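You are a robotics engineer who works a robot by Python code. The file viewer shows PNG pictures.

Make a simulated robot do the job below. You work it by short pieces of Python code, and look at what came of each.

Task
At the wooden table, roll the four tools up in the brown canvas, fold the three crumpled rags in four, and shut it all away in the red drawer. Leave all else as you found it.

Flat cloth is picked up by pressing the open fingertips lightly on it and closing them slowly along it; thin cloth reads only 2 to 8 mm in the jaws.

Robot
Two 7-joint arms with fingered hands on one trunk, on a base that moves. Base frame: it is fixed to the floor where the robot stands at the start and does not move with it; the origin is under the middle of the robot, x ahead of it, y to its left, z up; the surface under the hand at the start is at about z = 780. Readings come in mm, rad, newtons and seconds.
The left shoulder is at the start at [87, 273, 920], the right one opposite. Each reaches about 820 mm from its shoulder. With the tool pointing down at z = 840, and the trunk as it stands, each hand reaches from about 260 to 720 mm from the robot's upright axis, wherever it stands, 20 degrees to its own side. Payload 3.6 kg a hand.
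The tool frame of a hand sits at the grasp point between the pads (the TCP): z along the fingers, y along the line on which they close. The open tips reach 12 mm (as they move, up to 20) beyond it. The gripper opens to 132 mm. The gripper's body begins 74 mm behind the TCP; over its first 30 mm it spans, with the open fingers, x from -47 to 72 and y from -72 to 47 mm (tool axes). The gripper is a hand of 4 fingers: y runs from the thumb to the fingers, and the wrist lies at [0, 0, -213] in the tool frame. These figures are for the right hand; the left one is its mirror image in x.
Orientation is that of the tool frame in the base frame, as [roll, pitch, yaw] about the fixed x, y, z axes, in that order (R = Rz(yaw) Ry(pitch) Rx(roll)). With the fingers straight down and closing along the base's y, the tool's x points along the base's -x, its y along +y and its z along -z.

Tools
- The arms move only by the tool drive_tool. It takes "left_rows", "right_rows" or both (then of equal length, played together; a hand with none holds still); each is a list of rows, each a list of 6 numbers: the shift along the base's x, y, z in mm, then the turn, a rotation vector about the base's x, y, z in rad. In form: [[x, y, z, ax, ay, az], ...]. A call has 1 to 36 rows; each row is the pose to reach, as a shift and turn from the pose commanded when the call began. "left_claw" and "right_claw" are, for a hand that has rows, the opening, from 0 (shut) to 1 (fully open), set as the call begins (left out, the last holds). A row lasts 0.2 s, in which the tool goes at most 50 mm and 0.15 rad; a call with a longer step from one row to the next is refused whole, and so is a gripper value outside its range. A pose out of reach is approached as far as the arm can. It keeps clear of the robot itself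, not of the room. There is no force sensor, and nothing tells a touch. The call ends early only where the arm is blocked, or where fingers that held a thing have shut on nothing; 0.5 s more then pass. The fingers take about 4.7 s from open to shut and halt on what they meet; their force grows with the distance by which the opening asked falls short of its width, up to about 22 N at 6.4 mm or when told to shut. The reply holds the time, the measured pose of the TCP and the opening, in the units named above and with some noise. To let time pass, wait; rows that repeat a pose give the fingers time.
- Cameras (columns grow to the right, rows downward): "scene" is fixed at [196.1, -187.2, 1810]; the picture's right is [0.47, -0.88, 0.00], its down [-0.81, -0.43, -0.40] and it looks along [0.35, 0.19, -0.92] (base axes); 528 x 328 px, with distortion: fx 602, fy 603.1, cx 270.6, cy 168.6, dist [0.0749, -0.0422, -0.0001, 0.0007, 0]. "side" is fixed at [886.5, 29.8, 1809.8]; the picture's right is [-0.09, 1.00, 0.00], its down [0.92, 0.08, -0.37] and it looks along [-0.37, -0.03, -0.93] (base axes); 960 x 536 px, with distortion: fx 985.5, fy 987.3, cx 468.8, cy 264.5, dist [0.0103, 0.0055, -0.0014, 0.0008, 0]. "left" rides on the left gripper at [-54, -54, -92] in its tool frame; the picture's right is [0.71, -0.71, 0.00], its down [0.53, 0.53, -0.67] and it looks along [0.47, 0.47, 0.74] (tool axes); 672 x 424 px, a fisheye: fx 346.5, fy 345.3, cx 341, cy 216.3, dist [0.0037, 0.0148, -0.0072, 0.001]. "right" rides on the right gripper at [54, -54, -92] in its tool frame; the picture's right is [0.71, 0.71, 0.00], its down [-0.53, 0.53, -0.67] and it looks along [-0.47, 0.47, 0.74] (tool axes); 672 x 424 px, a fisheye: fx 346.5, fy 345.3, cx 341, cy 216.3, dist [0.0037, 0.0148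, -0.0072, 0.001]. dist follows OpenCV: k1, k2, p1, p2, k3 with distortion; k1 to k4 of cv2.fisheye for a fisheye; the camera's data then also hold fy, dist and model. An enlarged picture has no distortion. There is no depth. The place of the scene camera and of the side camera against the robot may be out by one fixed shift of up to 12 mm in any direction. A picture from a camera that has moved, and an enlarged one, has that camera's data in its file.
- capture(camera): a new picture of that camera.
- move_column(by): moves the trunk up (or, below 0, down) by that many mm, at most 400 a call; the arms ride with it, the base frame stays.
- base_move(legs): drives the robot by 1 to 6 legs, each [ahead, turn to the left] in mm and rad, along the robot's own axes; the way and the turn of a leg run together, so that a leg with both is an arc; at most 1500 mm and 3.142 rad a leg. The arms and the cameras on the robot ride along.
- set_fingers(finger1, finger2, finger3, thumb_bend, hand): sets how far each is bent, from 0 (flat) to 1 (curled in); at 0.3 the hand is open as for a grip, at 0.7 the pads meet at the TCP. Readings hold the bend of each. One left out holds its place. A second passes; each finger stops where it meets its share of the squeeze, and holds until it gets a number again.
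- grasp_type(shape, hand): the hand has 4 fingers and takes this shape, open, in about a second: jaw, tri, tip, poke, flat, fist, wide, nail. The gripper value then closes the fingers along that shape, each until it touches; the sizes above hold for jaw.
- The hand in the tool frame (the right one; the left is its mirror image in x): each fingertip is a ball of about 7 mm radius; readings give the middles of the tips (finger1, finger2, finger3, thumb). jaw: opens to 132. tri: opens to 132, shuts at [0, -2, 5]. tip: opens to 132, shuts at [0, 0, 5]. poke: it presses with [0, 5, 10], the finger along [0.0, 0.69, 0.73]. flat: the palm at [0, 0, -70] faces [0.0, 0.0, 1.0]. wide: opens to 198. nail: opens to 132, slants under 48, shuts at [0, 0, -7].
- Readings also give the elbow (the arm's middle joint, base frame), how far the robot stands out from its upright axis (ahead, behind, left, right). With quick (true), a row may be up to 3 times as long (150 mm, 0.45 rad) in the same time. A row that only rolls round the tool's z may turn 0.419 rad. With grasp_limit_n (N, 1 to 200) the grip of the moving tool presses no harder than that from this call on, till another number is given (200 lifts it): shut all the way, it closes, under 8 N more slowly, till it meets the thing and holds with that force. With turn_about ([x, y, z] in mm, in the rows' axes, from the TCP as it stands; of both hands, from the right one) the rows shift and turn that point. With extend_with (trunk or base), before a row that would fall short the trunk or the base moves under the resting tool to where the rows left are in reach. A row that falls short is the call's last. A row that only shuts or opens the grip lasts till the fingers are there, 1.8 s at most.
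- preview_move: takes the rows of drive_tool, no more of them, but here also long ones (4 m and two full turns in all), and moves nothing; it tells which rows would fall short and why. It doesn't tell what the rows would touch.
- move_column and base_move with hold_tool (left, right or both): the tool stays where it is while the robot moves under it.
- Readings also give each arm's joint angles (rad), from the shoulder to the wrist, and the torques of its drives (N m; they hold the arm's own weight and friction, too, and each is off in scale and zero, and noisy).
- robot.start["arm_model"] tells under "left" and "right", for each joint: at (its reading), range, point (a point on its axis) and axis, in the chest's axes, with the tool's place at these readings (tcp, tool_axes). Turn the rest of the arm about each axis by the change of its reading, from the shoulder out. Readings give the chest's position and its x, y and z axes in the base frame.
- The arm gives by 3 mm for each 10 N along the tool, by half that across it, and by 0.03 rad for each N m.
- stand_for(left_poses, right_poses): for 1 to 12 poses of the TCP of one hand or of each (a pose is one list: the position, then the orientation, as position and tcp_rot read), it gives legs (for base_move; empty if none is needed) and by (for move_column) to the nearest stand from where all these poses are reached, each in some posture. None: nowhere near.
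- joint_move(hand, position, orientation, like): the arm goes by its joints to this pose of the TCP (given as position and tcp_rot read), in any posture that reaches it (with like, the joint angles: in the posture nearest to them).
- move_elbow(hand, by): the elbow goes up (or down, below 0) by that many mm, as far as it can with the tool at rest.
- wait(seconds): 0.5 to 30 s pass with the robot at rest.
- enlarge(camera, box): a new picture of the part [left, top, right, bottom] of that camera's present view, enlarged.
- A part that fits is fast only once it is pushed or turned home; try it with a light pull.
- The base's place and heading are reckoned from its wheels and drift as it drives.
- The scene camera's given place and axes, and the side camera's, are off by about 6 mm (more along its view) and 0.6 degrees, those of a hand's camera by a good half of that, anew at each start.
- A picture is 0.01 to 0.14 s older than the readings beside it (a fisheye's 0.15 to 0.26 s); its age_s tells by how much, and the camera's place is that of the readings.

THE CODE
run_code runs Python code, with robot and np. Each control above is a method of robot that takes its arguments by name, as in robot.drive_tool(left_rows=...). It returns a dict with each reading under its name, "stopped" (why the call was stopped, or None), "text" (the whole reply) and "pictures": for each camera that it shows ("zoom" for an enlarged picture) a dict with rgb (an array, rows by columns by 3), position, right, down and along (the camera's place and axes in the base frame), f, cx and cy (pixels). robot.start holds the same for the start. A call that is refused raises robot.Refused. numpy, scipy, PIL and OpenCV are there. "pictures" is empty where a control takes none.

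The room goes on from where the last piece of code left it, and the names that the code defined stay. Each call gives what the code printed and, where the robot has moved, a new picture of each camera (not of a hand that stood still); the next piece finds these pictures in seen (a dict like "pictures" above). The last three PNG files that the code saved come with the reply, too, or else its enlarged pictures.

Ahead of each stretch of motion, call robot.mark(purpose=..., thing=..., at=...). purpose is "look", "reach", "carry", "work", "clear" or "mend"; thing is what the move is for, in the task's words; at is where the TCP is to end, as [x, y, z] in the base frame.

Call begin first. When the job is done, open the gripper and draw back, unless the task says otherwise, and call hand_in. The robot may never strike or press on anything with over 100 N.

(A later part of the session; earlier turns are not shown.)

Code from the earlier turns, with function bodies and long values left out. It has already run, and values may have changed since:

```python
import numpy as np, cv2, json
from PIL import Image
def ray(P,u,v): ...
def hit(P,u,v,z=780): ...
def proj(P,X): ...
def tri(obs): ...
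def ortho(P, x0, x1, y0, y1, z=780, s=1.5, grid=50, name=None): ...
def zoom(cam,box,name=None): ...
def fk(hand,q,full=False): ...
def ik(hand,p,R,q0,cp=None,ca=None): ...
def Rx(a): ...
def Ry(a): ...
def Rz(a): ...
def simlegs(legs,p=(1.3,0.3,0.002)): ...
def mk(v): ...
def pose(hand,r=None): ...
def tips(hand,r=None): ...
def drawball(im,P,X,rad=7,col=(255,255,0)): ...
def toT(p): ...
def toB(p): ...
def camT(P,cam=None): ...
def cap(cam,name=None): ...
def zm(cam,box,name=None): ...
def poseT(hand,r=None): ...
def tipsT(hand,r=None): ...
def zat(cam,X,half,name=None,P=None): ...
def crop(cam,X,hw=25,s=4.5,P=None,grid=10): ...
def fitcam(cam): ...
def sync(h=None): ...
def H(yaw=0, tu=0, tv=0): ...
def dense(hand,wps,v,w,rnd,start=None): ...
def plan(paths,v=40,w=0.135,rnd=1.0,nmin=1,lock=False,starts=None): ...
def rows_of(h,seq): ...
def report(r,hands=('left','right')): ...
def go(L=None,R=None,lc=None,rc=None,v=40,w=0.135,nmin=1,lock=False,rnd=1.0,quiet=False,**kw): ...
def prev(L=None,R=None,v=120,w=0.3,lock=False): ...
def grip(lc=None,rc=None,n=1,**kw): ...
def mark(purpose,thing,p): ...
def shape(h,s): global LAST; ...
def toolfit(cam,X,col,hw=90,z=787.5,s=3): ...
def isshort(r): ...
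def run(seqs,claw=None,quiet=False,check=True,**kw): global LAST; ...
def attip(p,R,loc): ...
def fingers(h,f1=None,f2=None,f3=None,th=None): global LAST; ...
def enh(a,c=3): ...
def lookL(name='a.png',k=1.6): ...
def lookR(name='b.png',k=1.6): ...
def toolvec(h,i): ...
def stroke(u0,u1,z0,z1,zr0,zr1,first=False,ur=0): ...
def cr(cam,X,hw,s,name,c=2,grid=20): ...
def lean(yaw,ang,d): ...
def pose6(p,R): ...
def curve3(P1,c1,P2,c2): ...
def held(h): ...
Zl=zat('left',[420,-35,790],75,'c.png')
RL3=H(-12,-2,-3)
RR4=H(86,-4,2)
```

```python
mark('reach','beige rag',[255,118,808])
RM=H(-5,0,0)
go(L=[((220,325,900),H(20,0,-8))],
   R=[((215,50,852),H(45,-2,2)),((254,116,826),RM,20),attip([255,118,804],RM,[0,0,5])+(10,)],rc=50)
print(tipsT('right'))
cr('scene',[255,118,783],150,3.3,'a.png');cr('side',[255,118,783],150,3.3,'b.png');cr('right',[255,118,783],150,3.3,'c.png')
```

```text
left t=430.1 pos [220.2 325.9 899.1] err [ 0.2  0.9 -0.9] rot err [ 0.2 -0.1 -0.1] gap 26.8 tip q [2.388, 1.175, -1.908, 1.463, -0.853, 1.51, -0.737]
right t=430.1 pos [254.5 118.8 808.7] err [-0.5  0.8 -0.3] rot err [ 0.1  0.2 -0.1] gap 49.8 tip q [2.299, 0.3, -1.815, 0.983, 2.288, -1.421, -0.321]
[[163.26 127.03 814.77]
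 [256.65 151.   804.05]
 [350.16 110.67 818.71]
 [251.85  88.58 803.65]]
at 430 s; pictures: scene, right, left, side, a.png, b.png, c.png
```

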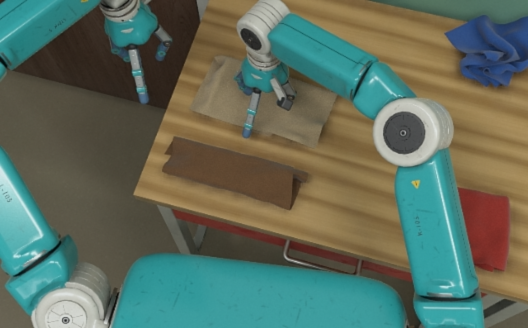

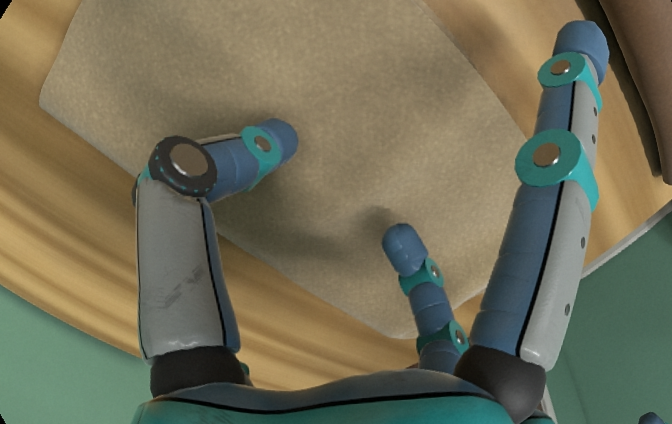

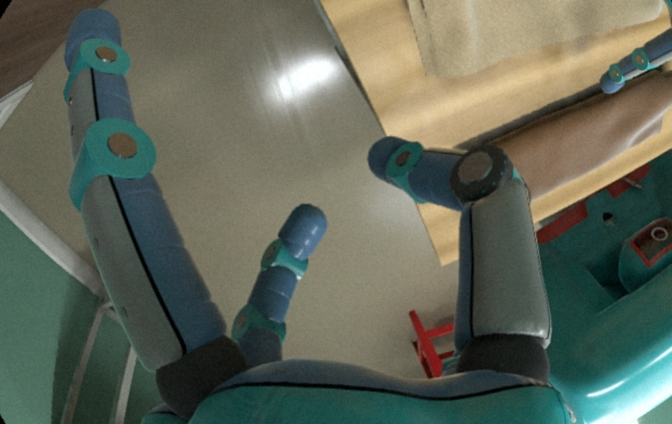

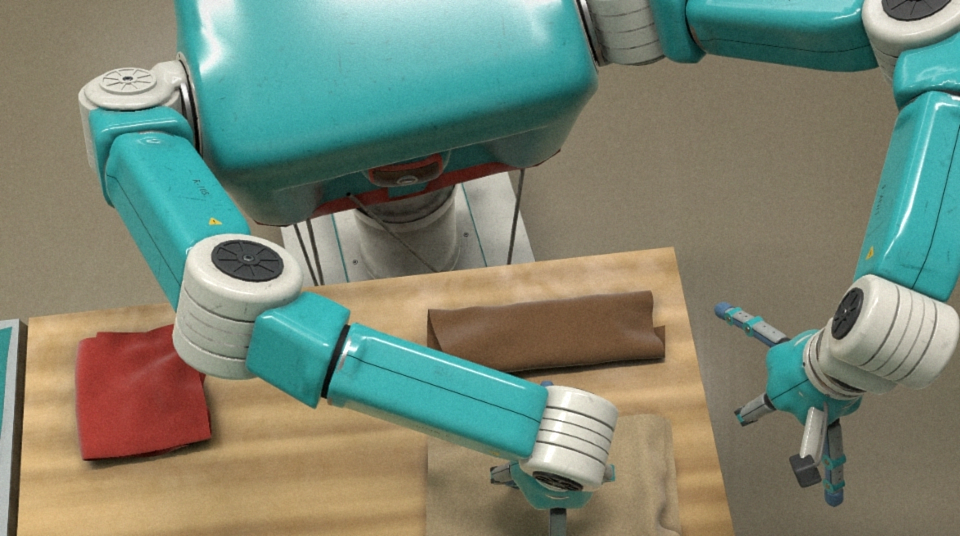

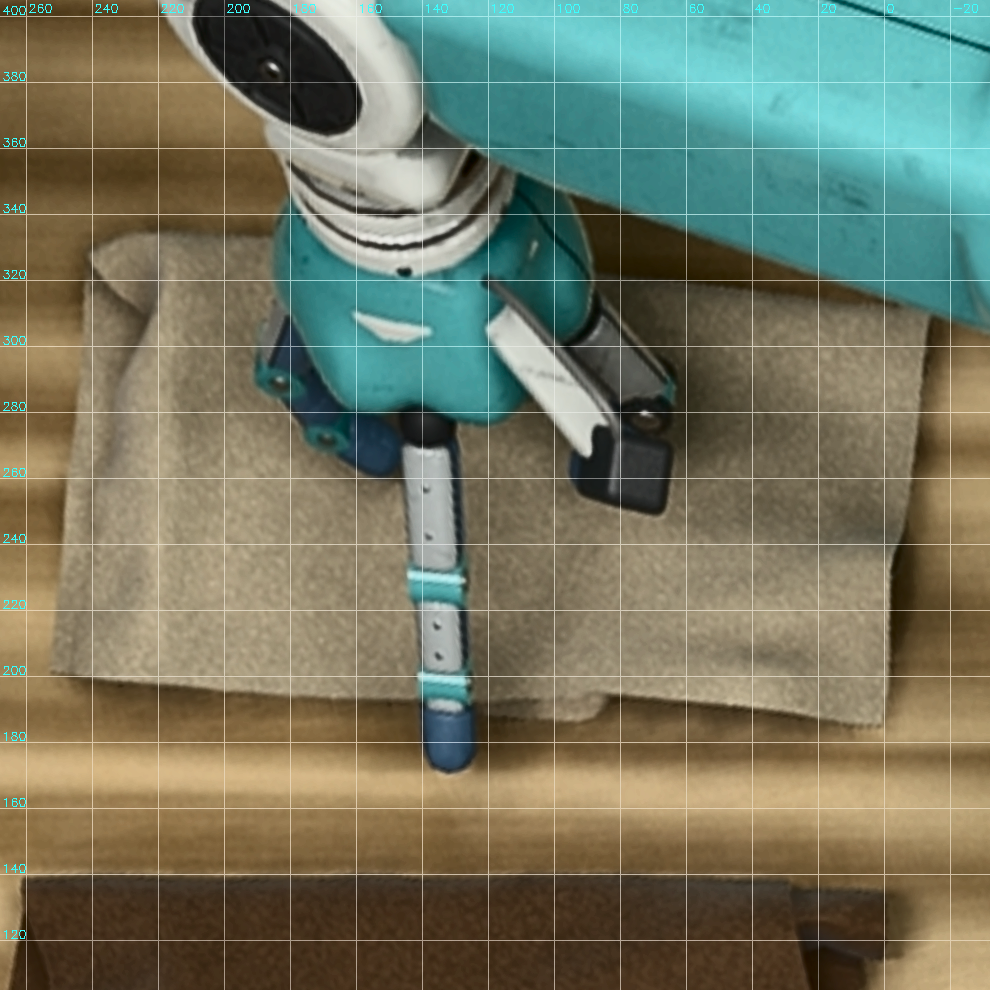

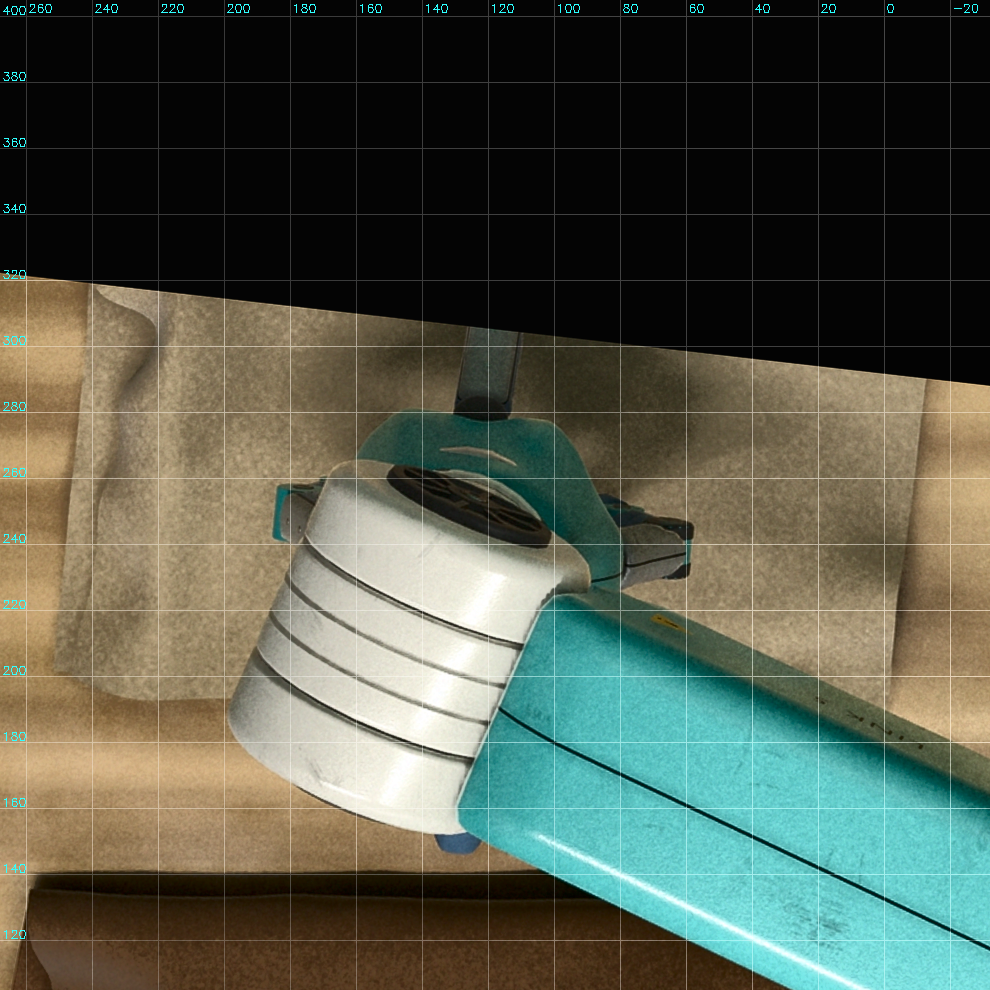

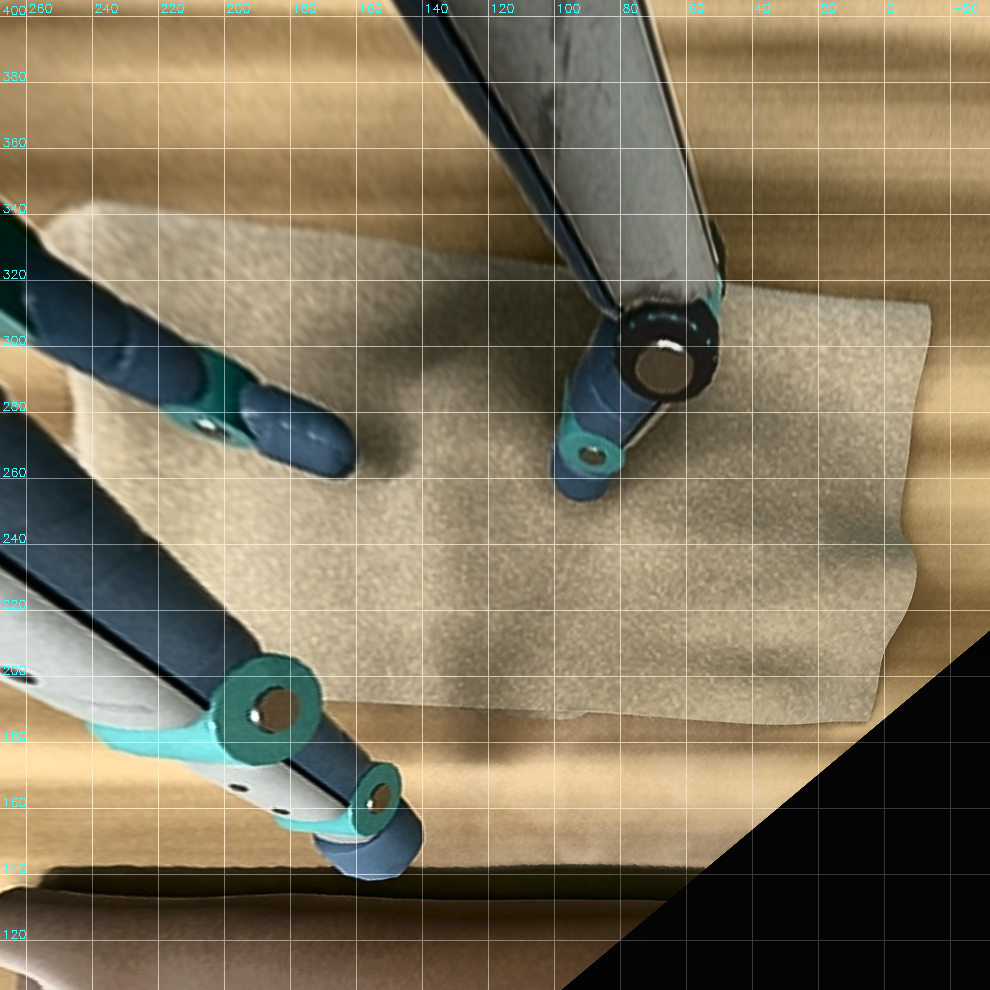

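```python
mark('reach','beige rag',[255,118,791])
go(R=[attip([255,117.5,785.8],RM,[0,0,5])+(7,)],quiet=True)
grip(rc=0)
print(tipsT('right'),held('right'))
cr('scene',[255,118,785],150,3.3,'a.png');lookR('b.png')
```

```text
right t=434.3 pos [254.9 117.9 793. ] err [-0.1  0.4  2.2] rot err [ 0.2  0.  -0.1] gap 1.6 tip q [2.276, 0.302, -1.817, 1.011, 2.265, -1.388, -0.307]
[[168.03 125.43 795.19]
 [255.69 126.74 788.43]
 [343.25 110.02 796.61]
 [254.12 112.62 788.38]] 14.2
at 436 s; pictures: scene, right, side, a.png, b.png
```

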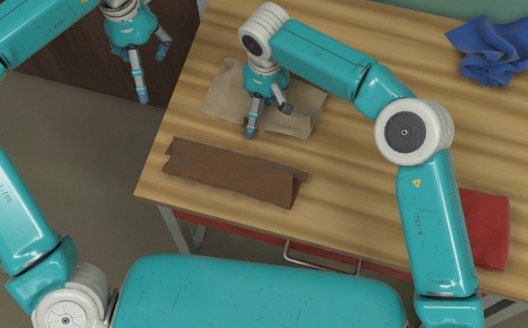

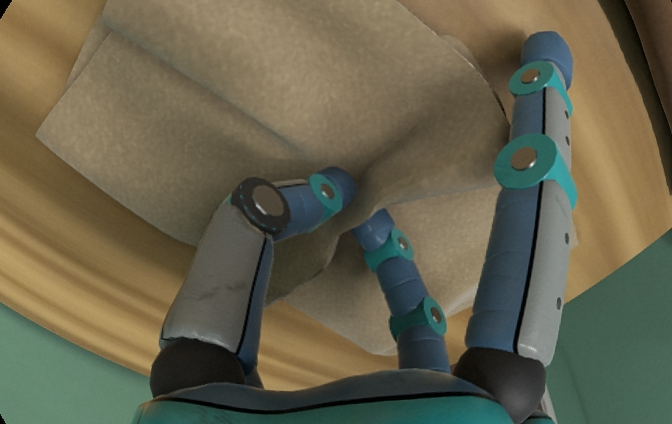

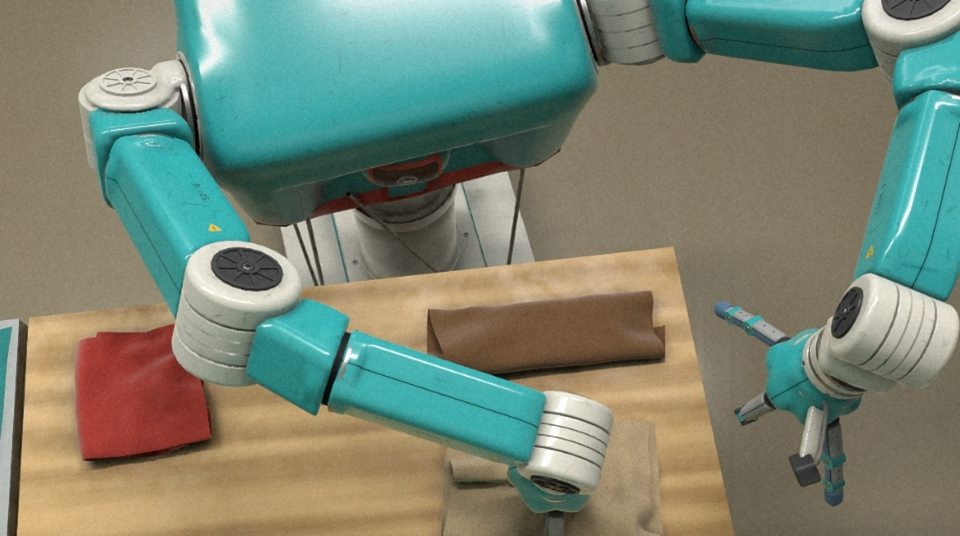

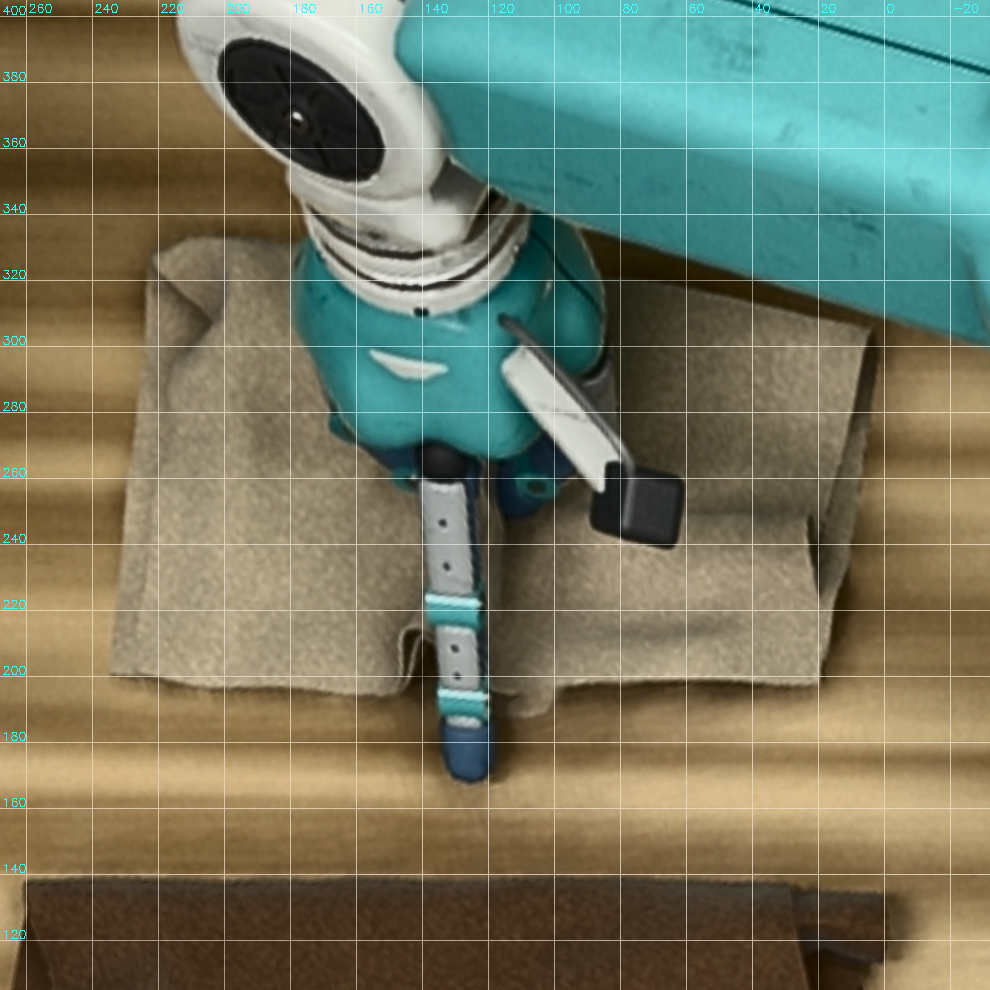

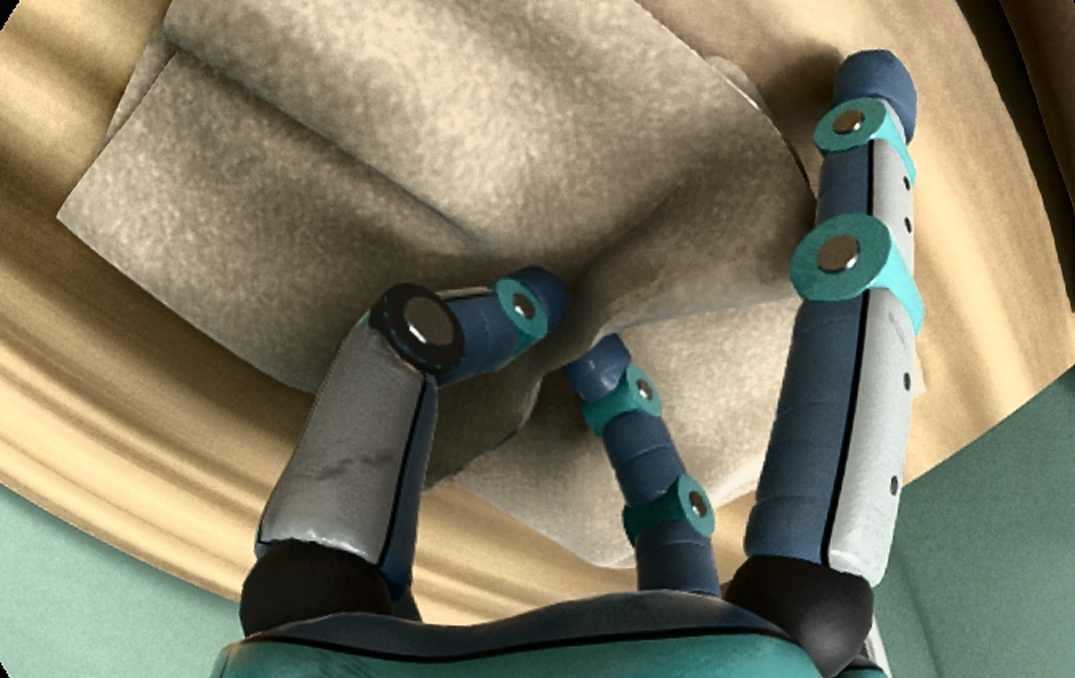

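```python
mark('work','beige rag',[112,-45,928])
go(R=[((255,117,830),RM,15),((250,105,908),RM,22),((205,30,935),H(-3),30),((112,-45,930),H(0),30)])
LAST=robot.wait(seconds=1)
print(held('right'))
Z3=zat('scene',[115,-45,870],70,'a.png');Z4=zat('side',[120,-45,870],130,'b.png');PR=lookR('c.png')
```

```text
right t=438.9 pos [111.7 -45.1 930.3] err [-0.3 -0.1  0.3] rot err [ 0.2 -0.  -0. ] gap 1.4 tip q [2.585, 0.974, -1.648, 1.89, 2.372, -1.48, -0.082]
13.3
at 442 s; pictures: scene, right, side, a.png, b.png, c.png
```

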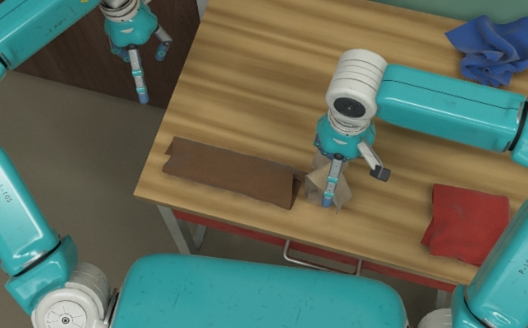

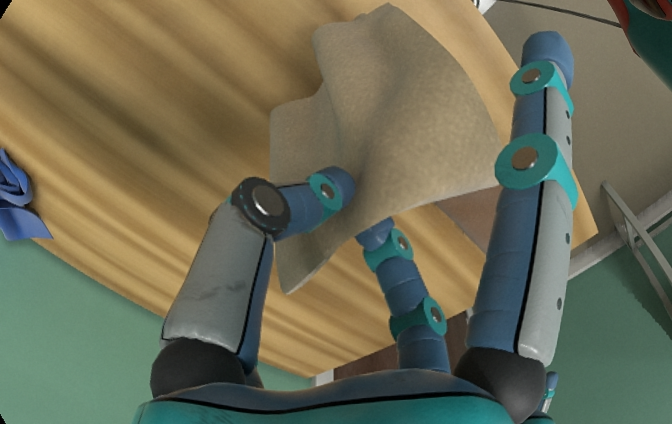

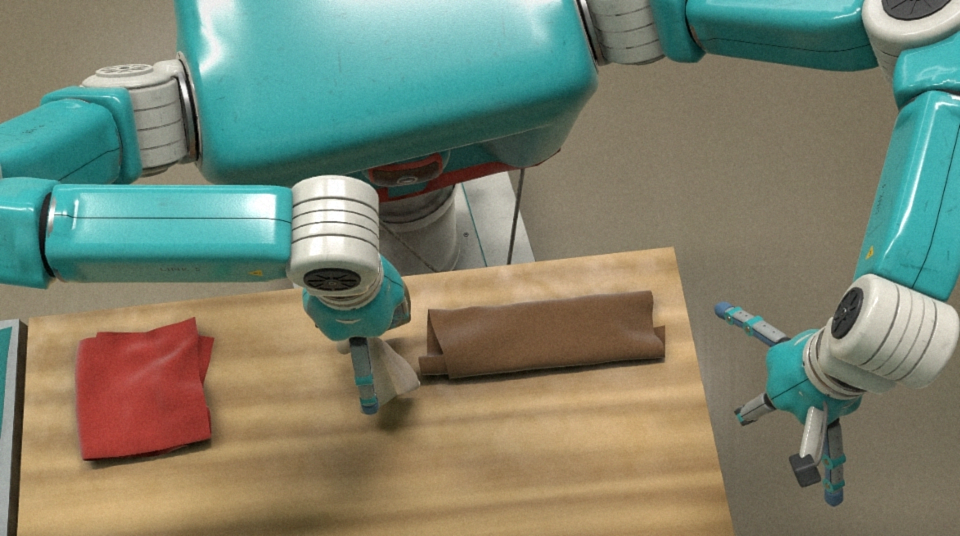

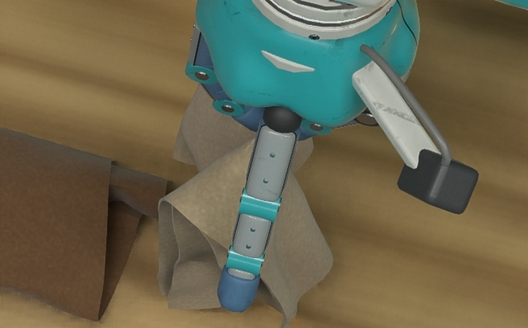

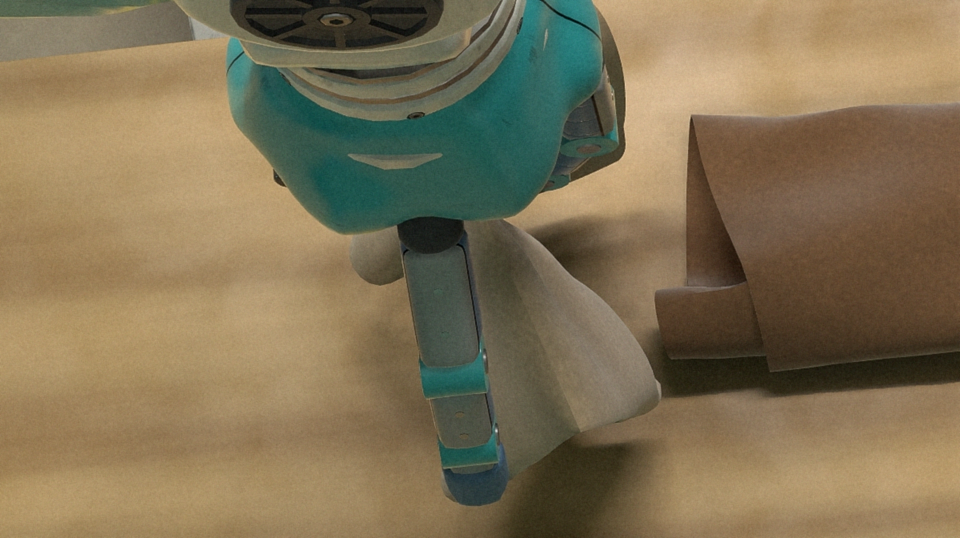

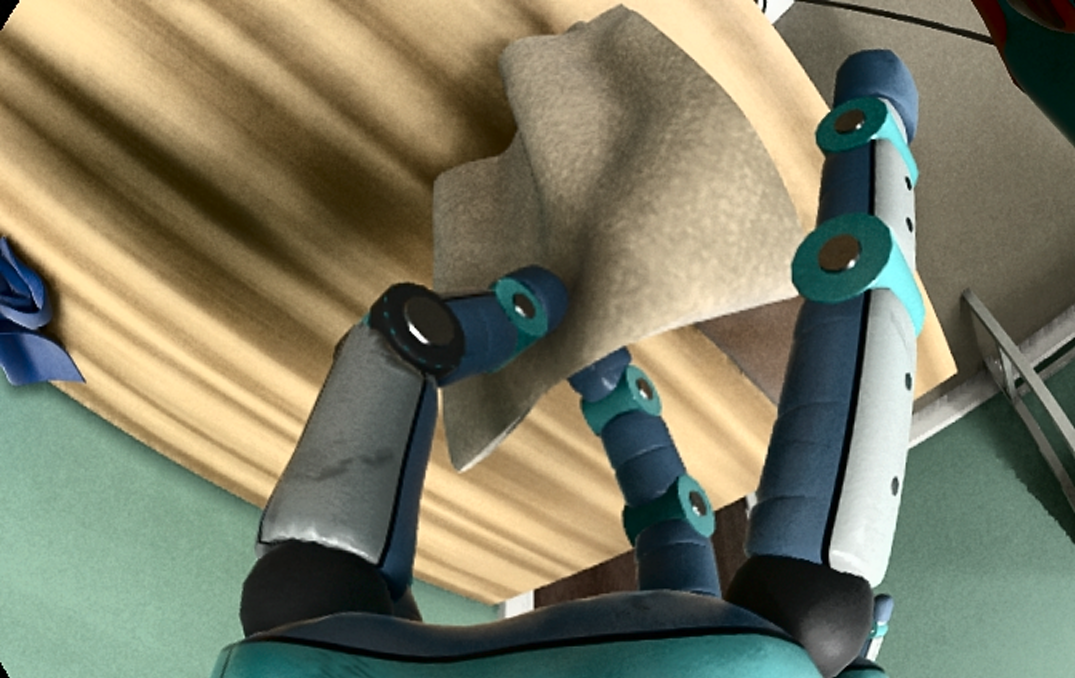

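```python
mark('work','beige rag',[100,-168,806])
RP=H(0,0,22)
go(R=[((109,-70,908),H(0,0,6),16),((100,-153,822),H(0,0,19),18),((100,-168,806),RP,10)])
print(held('right'),tipsT('right'))
cr('scene',[100,-120,785],100,4.5,'a.png');cr('side',[100,-120,785],100,4.5,'b.png');lookR('c.png')
```

```text
right t=444.3 pos [  99.1 -168.2  806.1] err [-0.9 -0.2  0.1] rot err [0.1 0.1 0.2] gap 0.4 tip q [2.272, 1.684, -1.749, 2.48, 2.087, -1.044, -0.291]
12.3 [[  16.28 -167.61  805.34]
 [  99.76 -160.69  804.84]
 [ 175.37 -166.48  802.33]
 [  98.58 -171.7   799.51]]
at 445 s; pictures: scene, right, side, a.png, b.png, c.png
```

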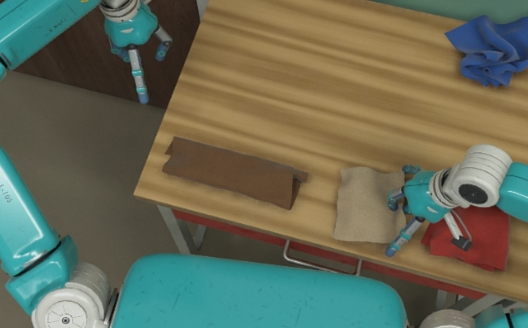

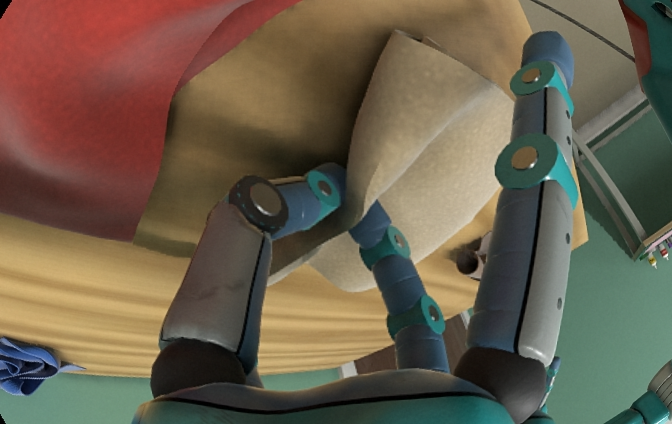

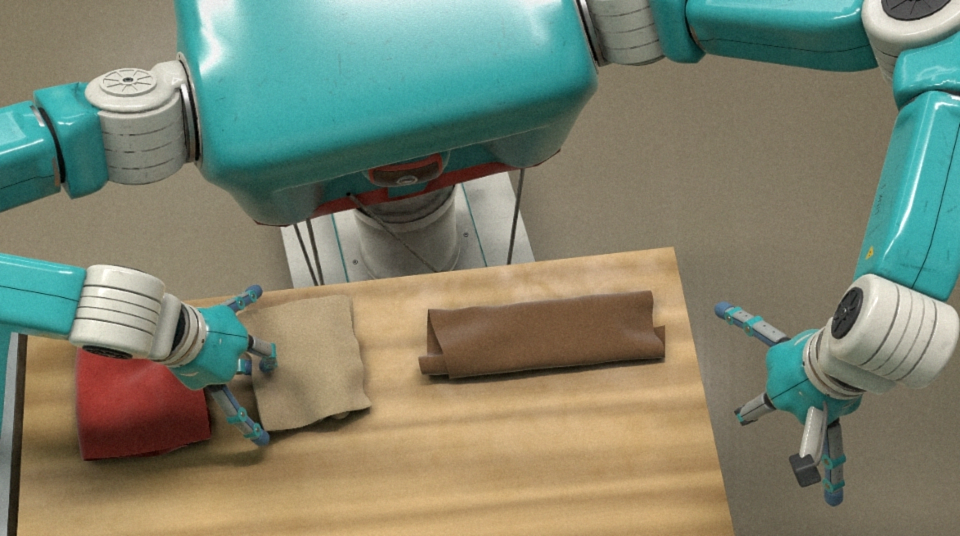

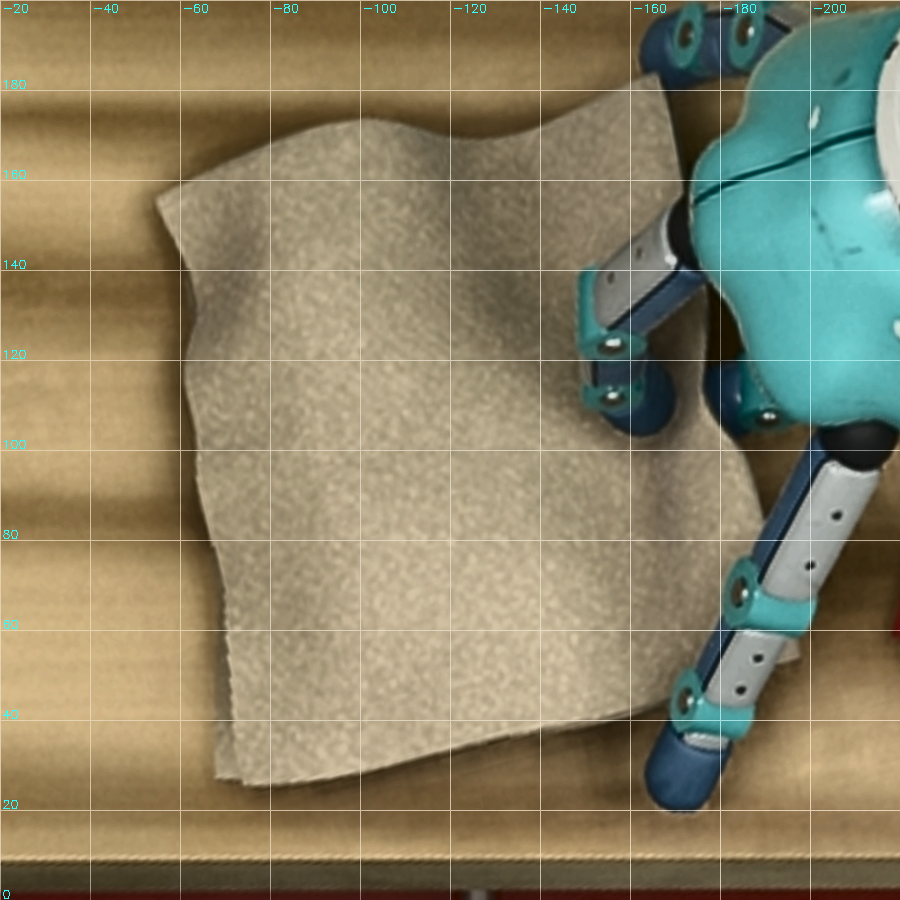

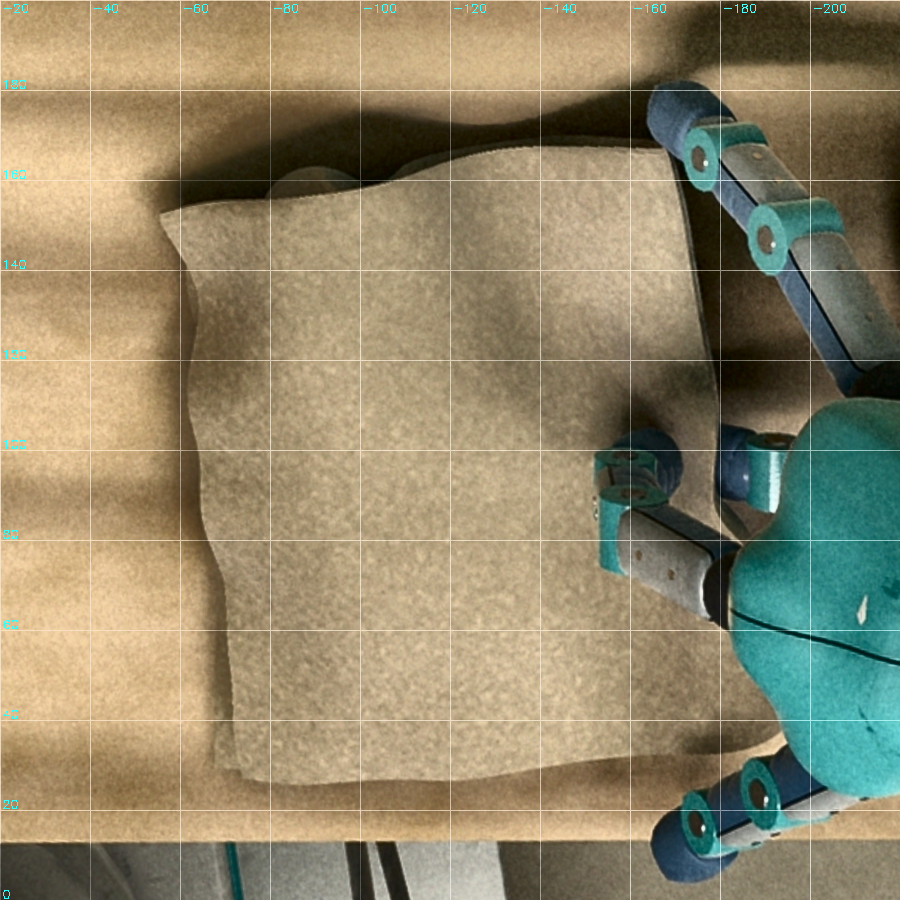

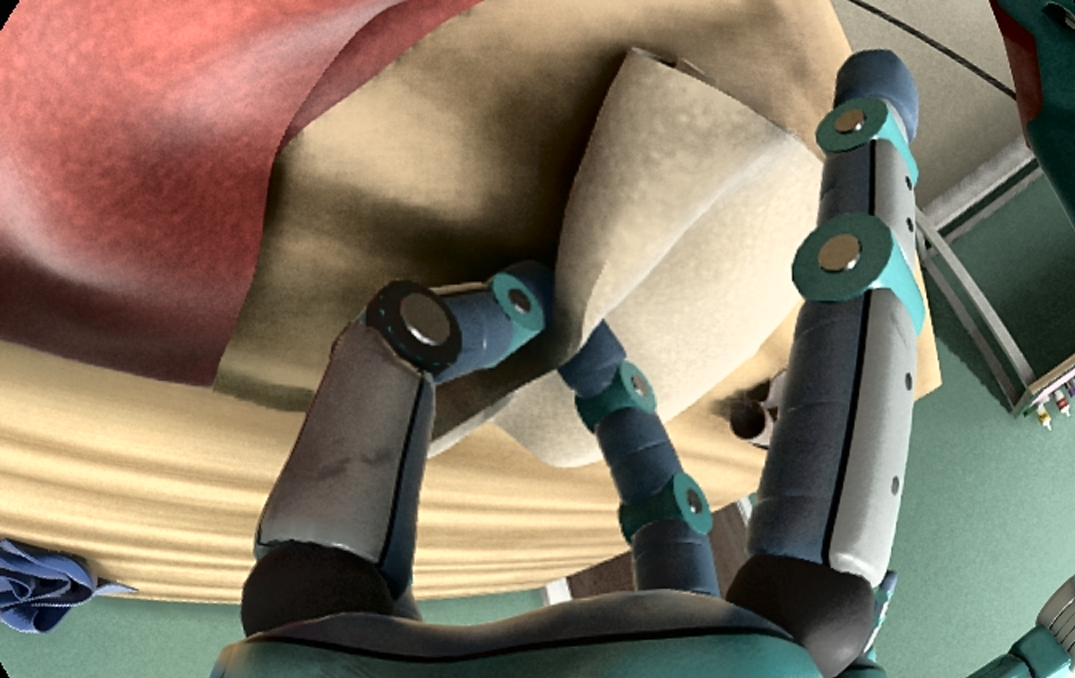

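```python
mark('clear','beige rag',[105,-195,860])
go(R=[((100,-178,809),RP,2.2)],rc=34,nmin=5,quiet=True)
mark('reach','blue rag',[330,-255,900])
go(R=[((100,-191,818),RP,10),((104,-196,850),H(0,0,16),14),((190,-225,895),H(0,5,6),30),((330,-255,900),H(0,10,0),35)])
cr('side',[100,-120,785],100,4.5,'a.png');Zs=cr('scene',[465,-280,790],115,4.2,'b.png');Zr=zat('right',[465,-280,795],125,'c.png')
```

```text
right t=448.9 pos [ 329.2 -255.1  900.3] err [-0.8 -0.1  0.3] rot err [ 0.1  0.1 -0.2] gap 34.8 tip q [2.29, 1.33, -1.742, 1.548, 1.946, -1.546, -0.778]
at 449 s; pictures: scene, right, side, a.png, b.png, c.png
```

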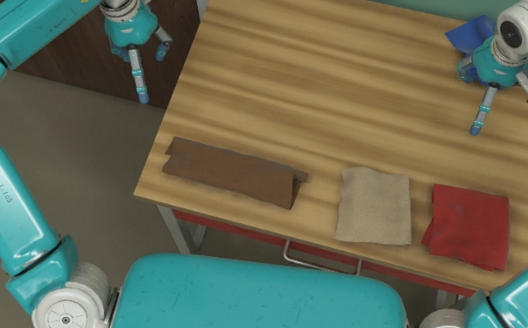

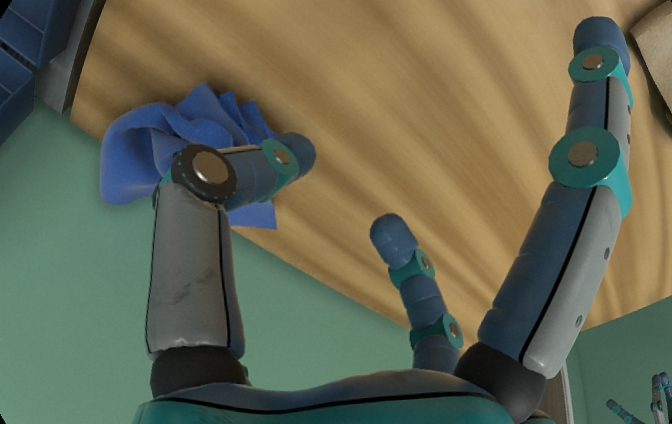

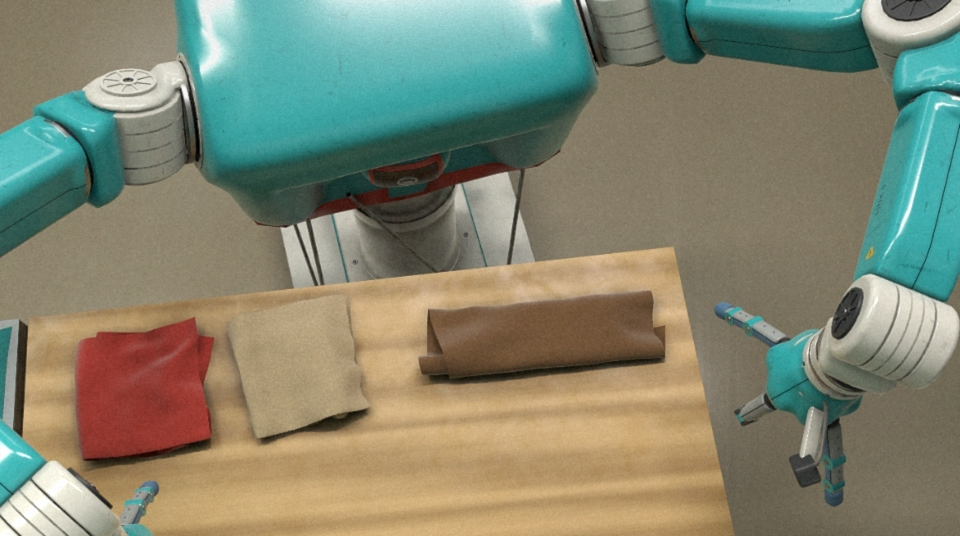

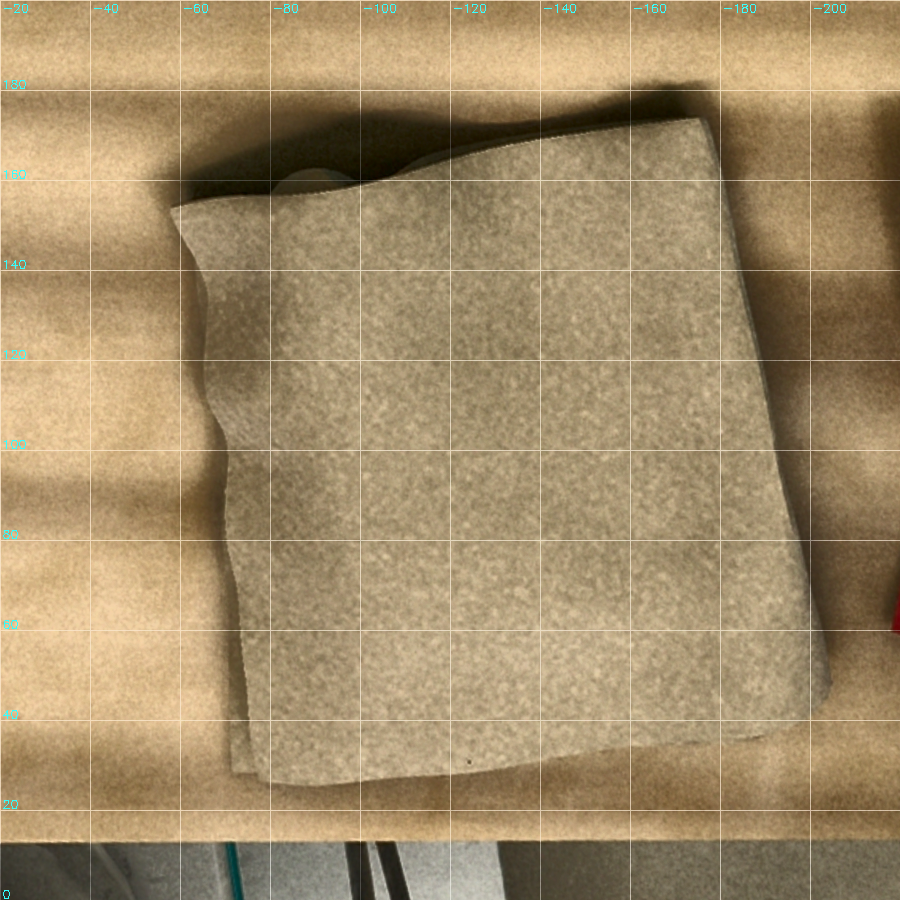

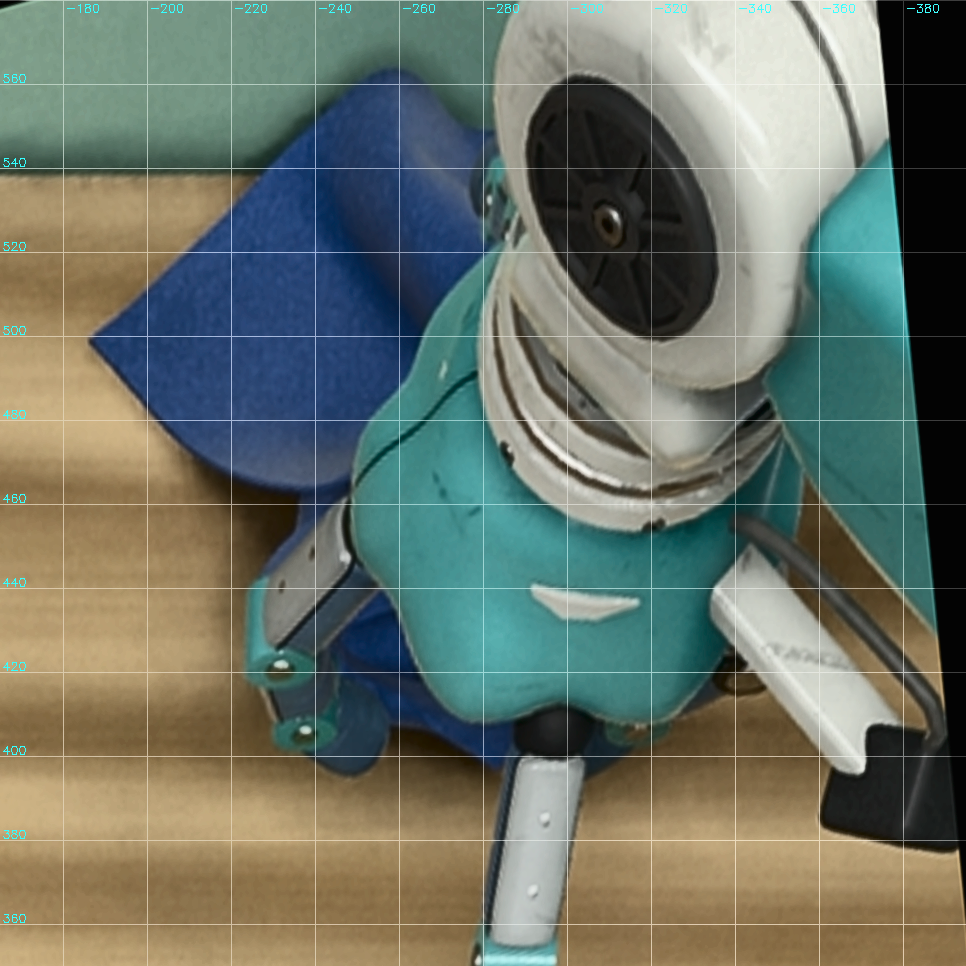

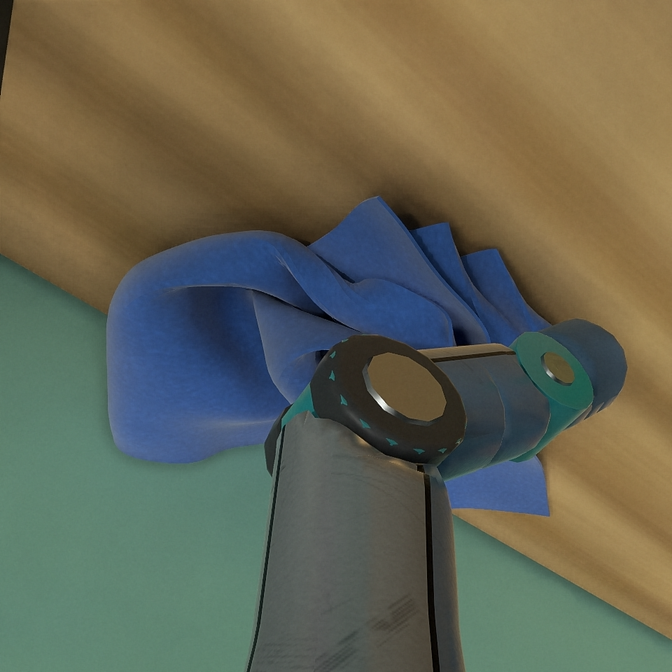

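```python
Zr1=zm('right',[165,70,285,170],'a.png');Zr2=zm('right',[90,85,210,210],'b.png')
im=ortho(Zr,380,580,-400,-170,z=790,s=4.5,grid=20);Image.fromarray(enh(im,2)).save('c.png')
```

```text
at 449 s; pictures: a.png, b.png, c.png
```

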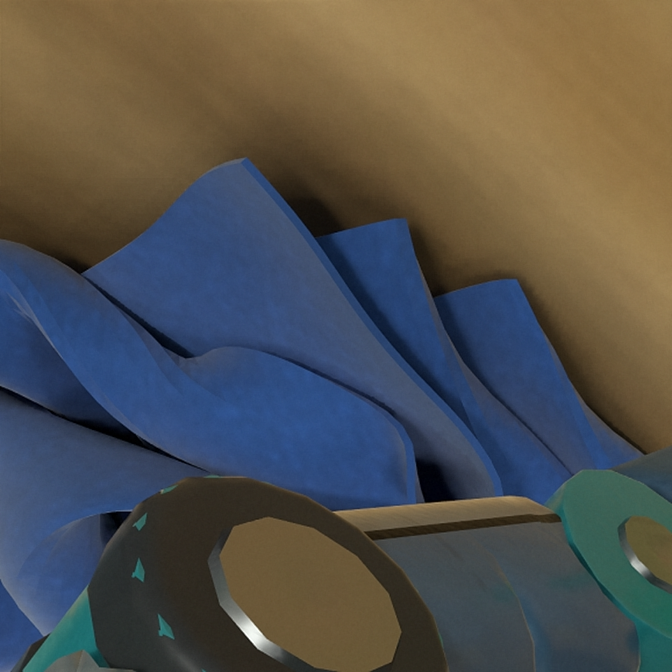

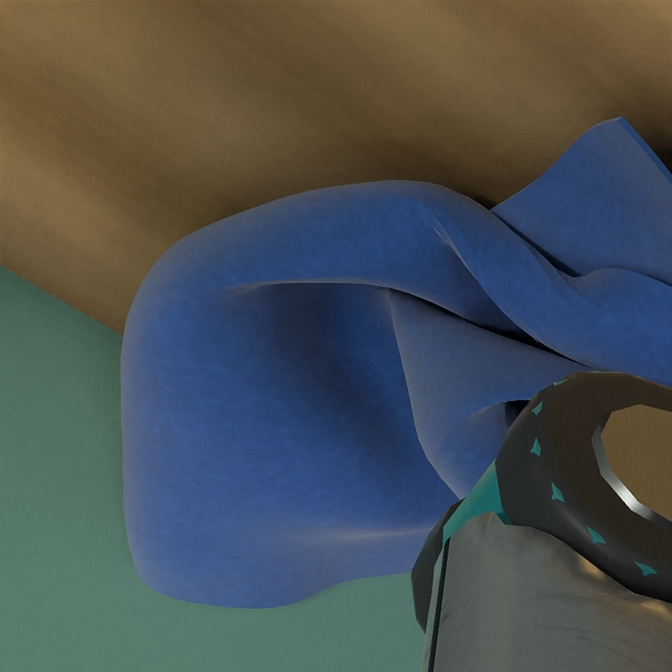

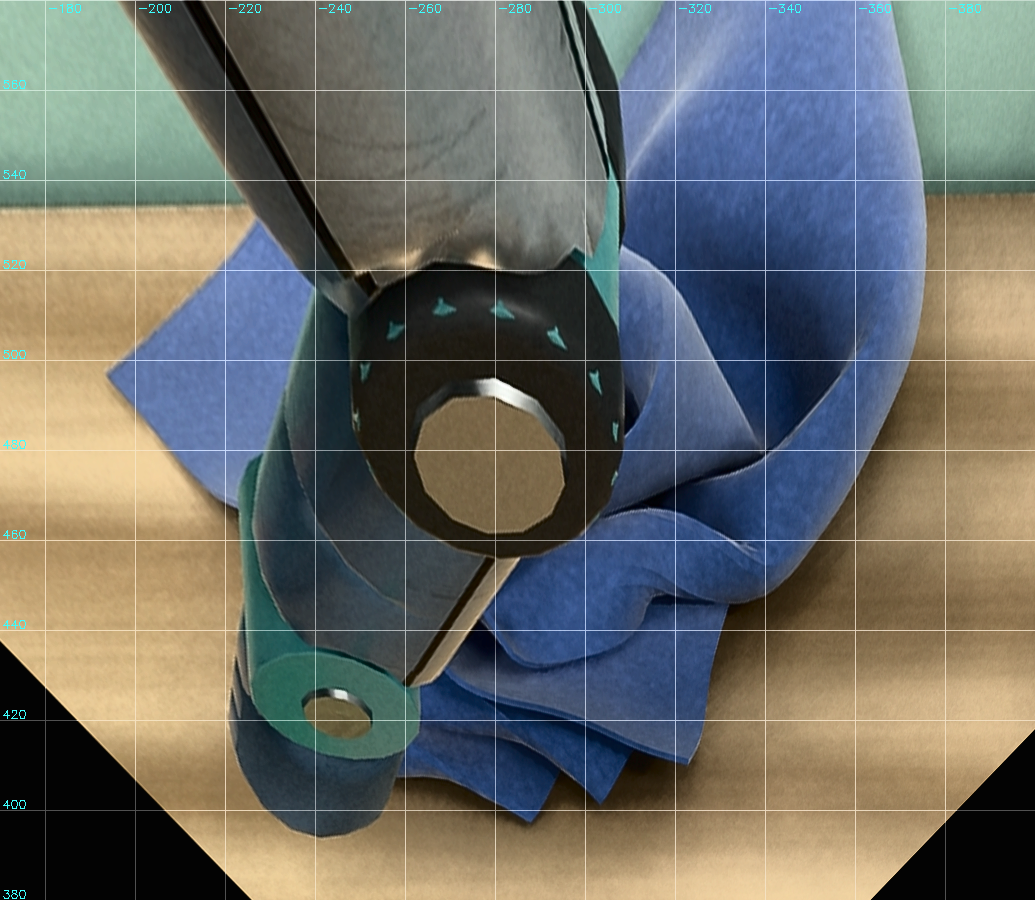

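```python
Image.fromarray(cv2.resize(enh(Zl['rgb'][480:620,260:440]),None,fx=5,fy=5,interpolation=cv2.INTER_CUBIC)).save('a.png')
for n,p in [('top',(246,158)),('mid',(405,219)),('low',(516,279))]:
    for q in [(283,556),(292,567),(310,590),(295,530)]:
        print(n,q,tri([(Zr1,*p),(Zl,*q)]))
```

```text
top (283, 556) (array([ 415.36, -322.56,  771.52]), [7.5, 7.5])
top (292, 567) (array([ 413.18, -322.56,  778.28]), [5.0, 5.0])
top (310, 590) (array([ 408.53, -322.42,  792.  ]), [0.1, 0.1])
top (295, 530) (array([ 428.83, -323.89,  757.4 ]), [5.6, 5.6])
mid (283, 556) (array([ 409.6 , -302.39,  774.85]), [2.4, 2.4])
mid (292, 567) (array([ 407.55, -302.83,  781.44]), [0.2, 0.2])
mid (310, 590) (array([ 403.19, -303.61,  794.81]), [4.3, 4.3])
mid (295, 530) (array([ 422.15, -302.17,  761.54]), [0.2, 0.2])
low (283, 556) (array([ 405.88, -286.35,  778.52]), [0.3, 0.3])
low (292, 567) (array([ 403.94, -287.15,  784.91]), [2.4, 2.4])
low (310, 590) (array([ 399.81, -288.7 ,  797.88]), [6.6, 6.6])
low (295, 530) (array([ 417.8 , -285.  ,  765.86]), [2.6, 2.6])
at 449 s; pictures: a.png
```

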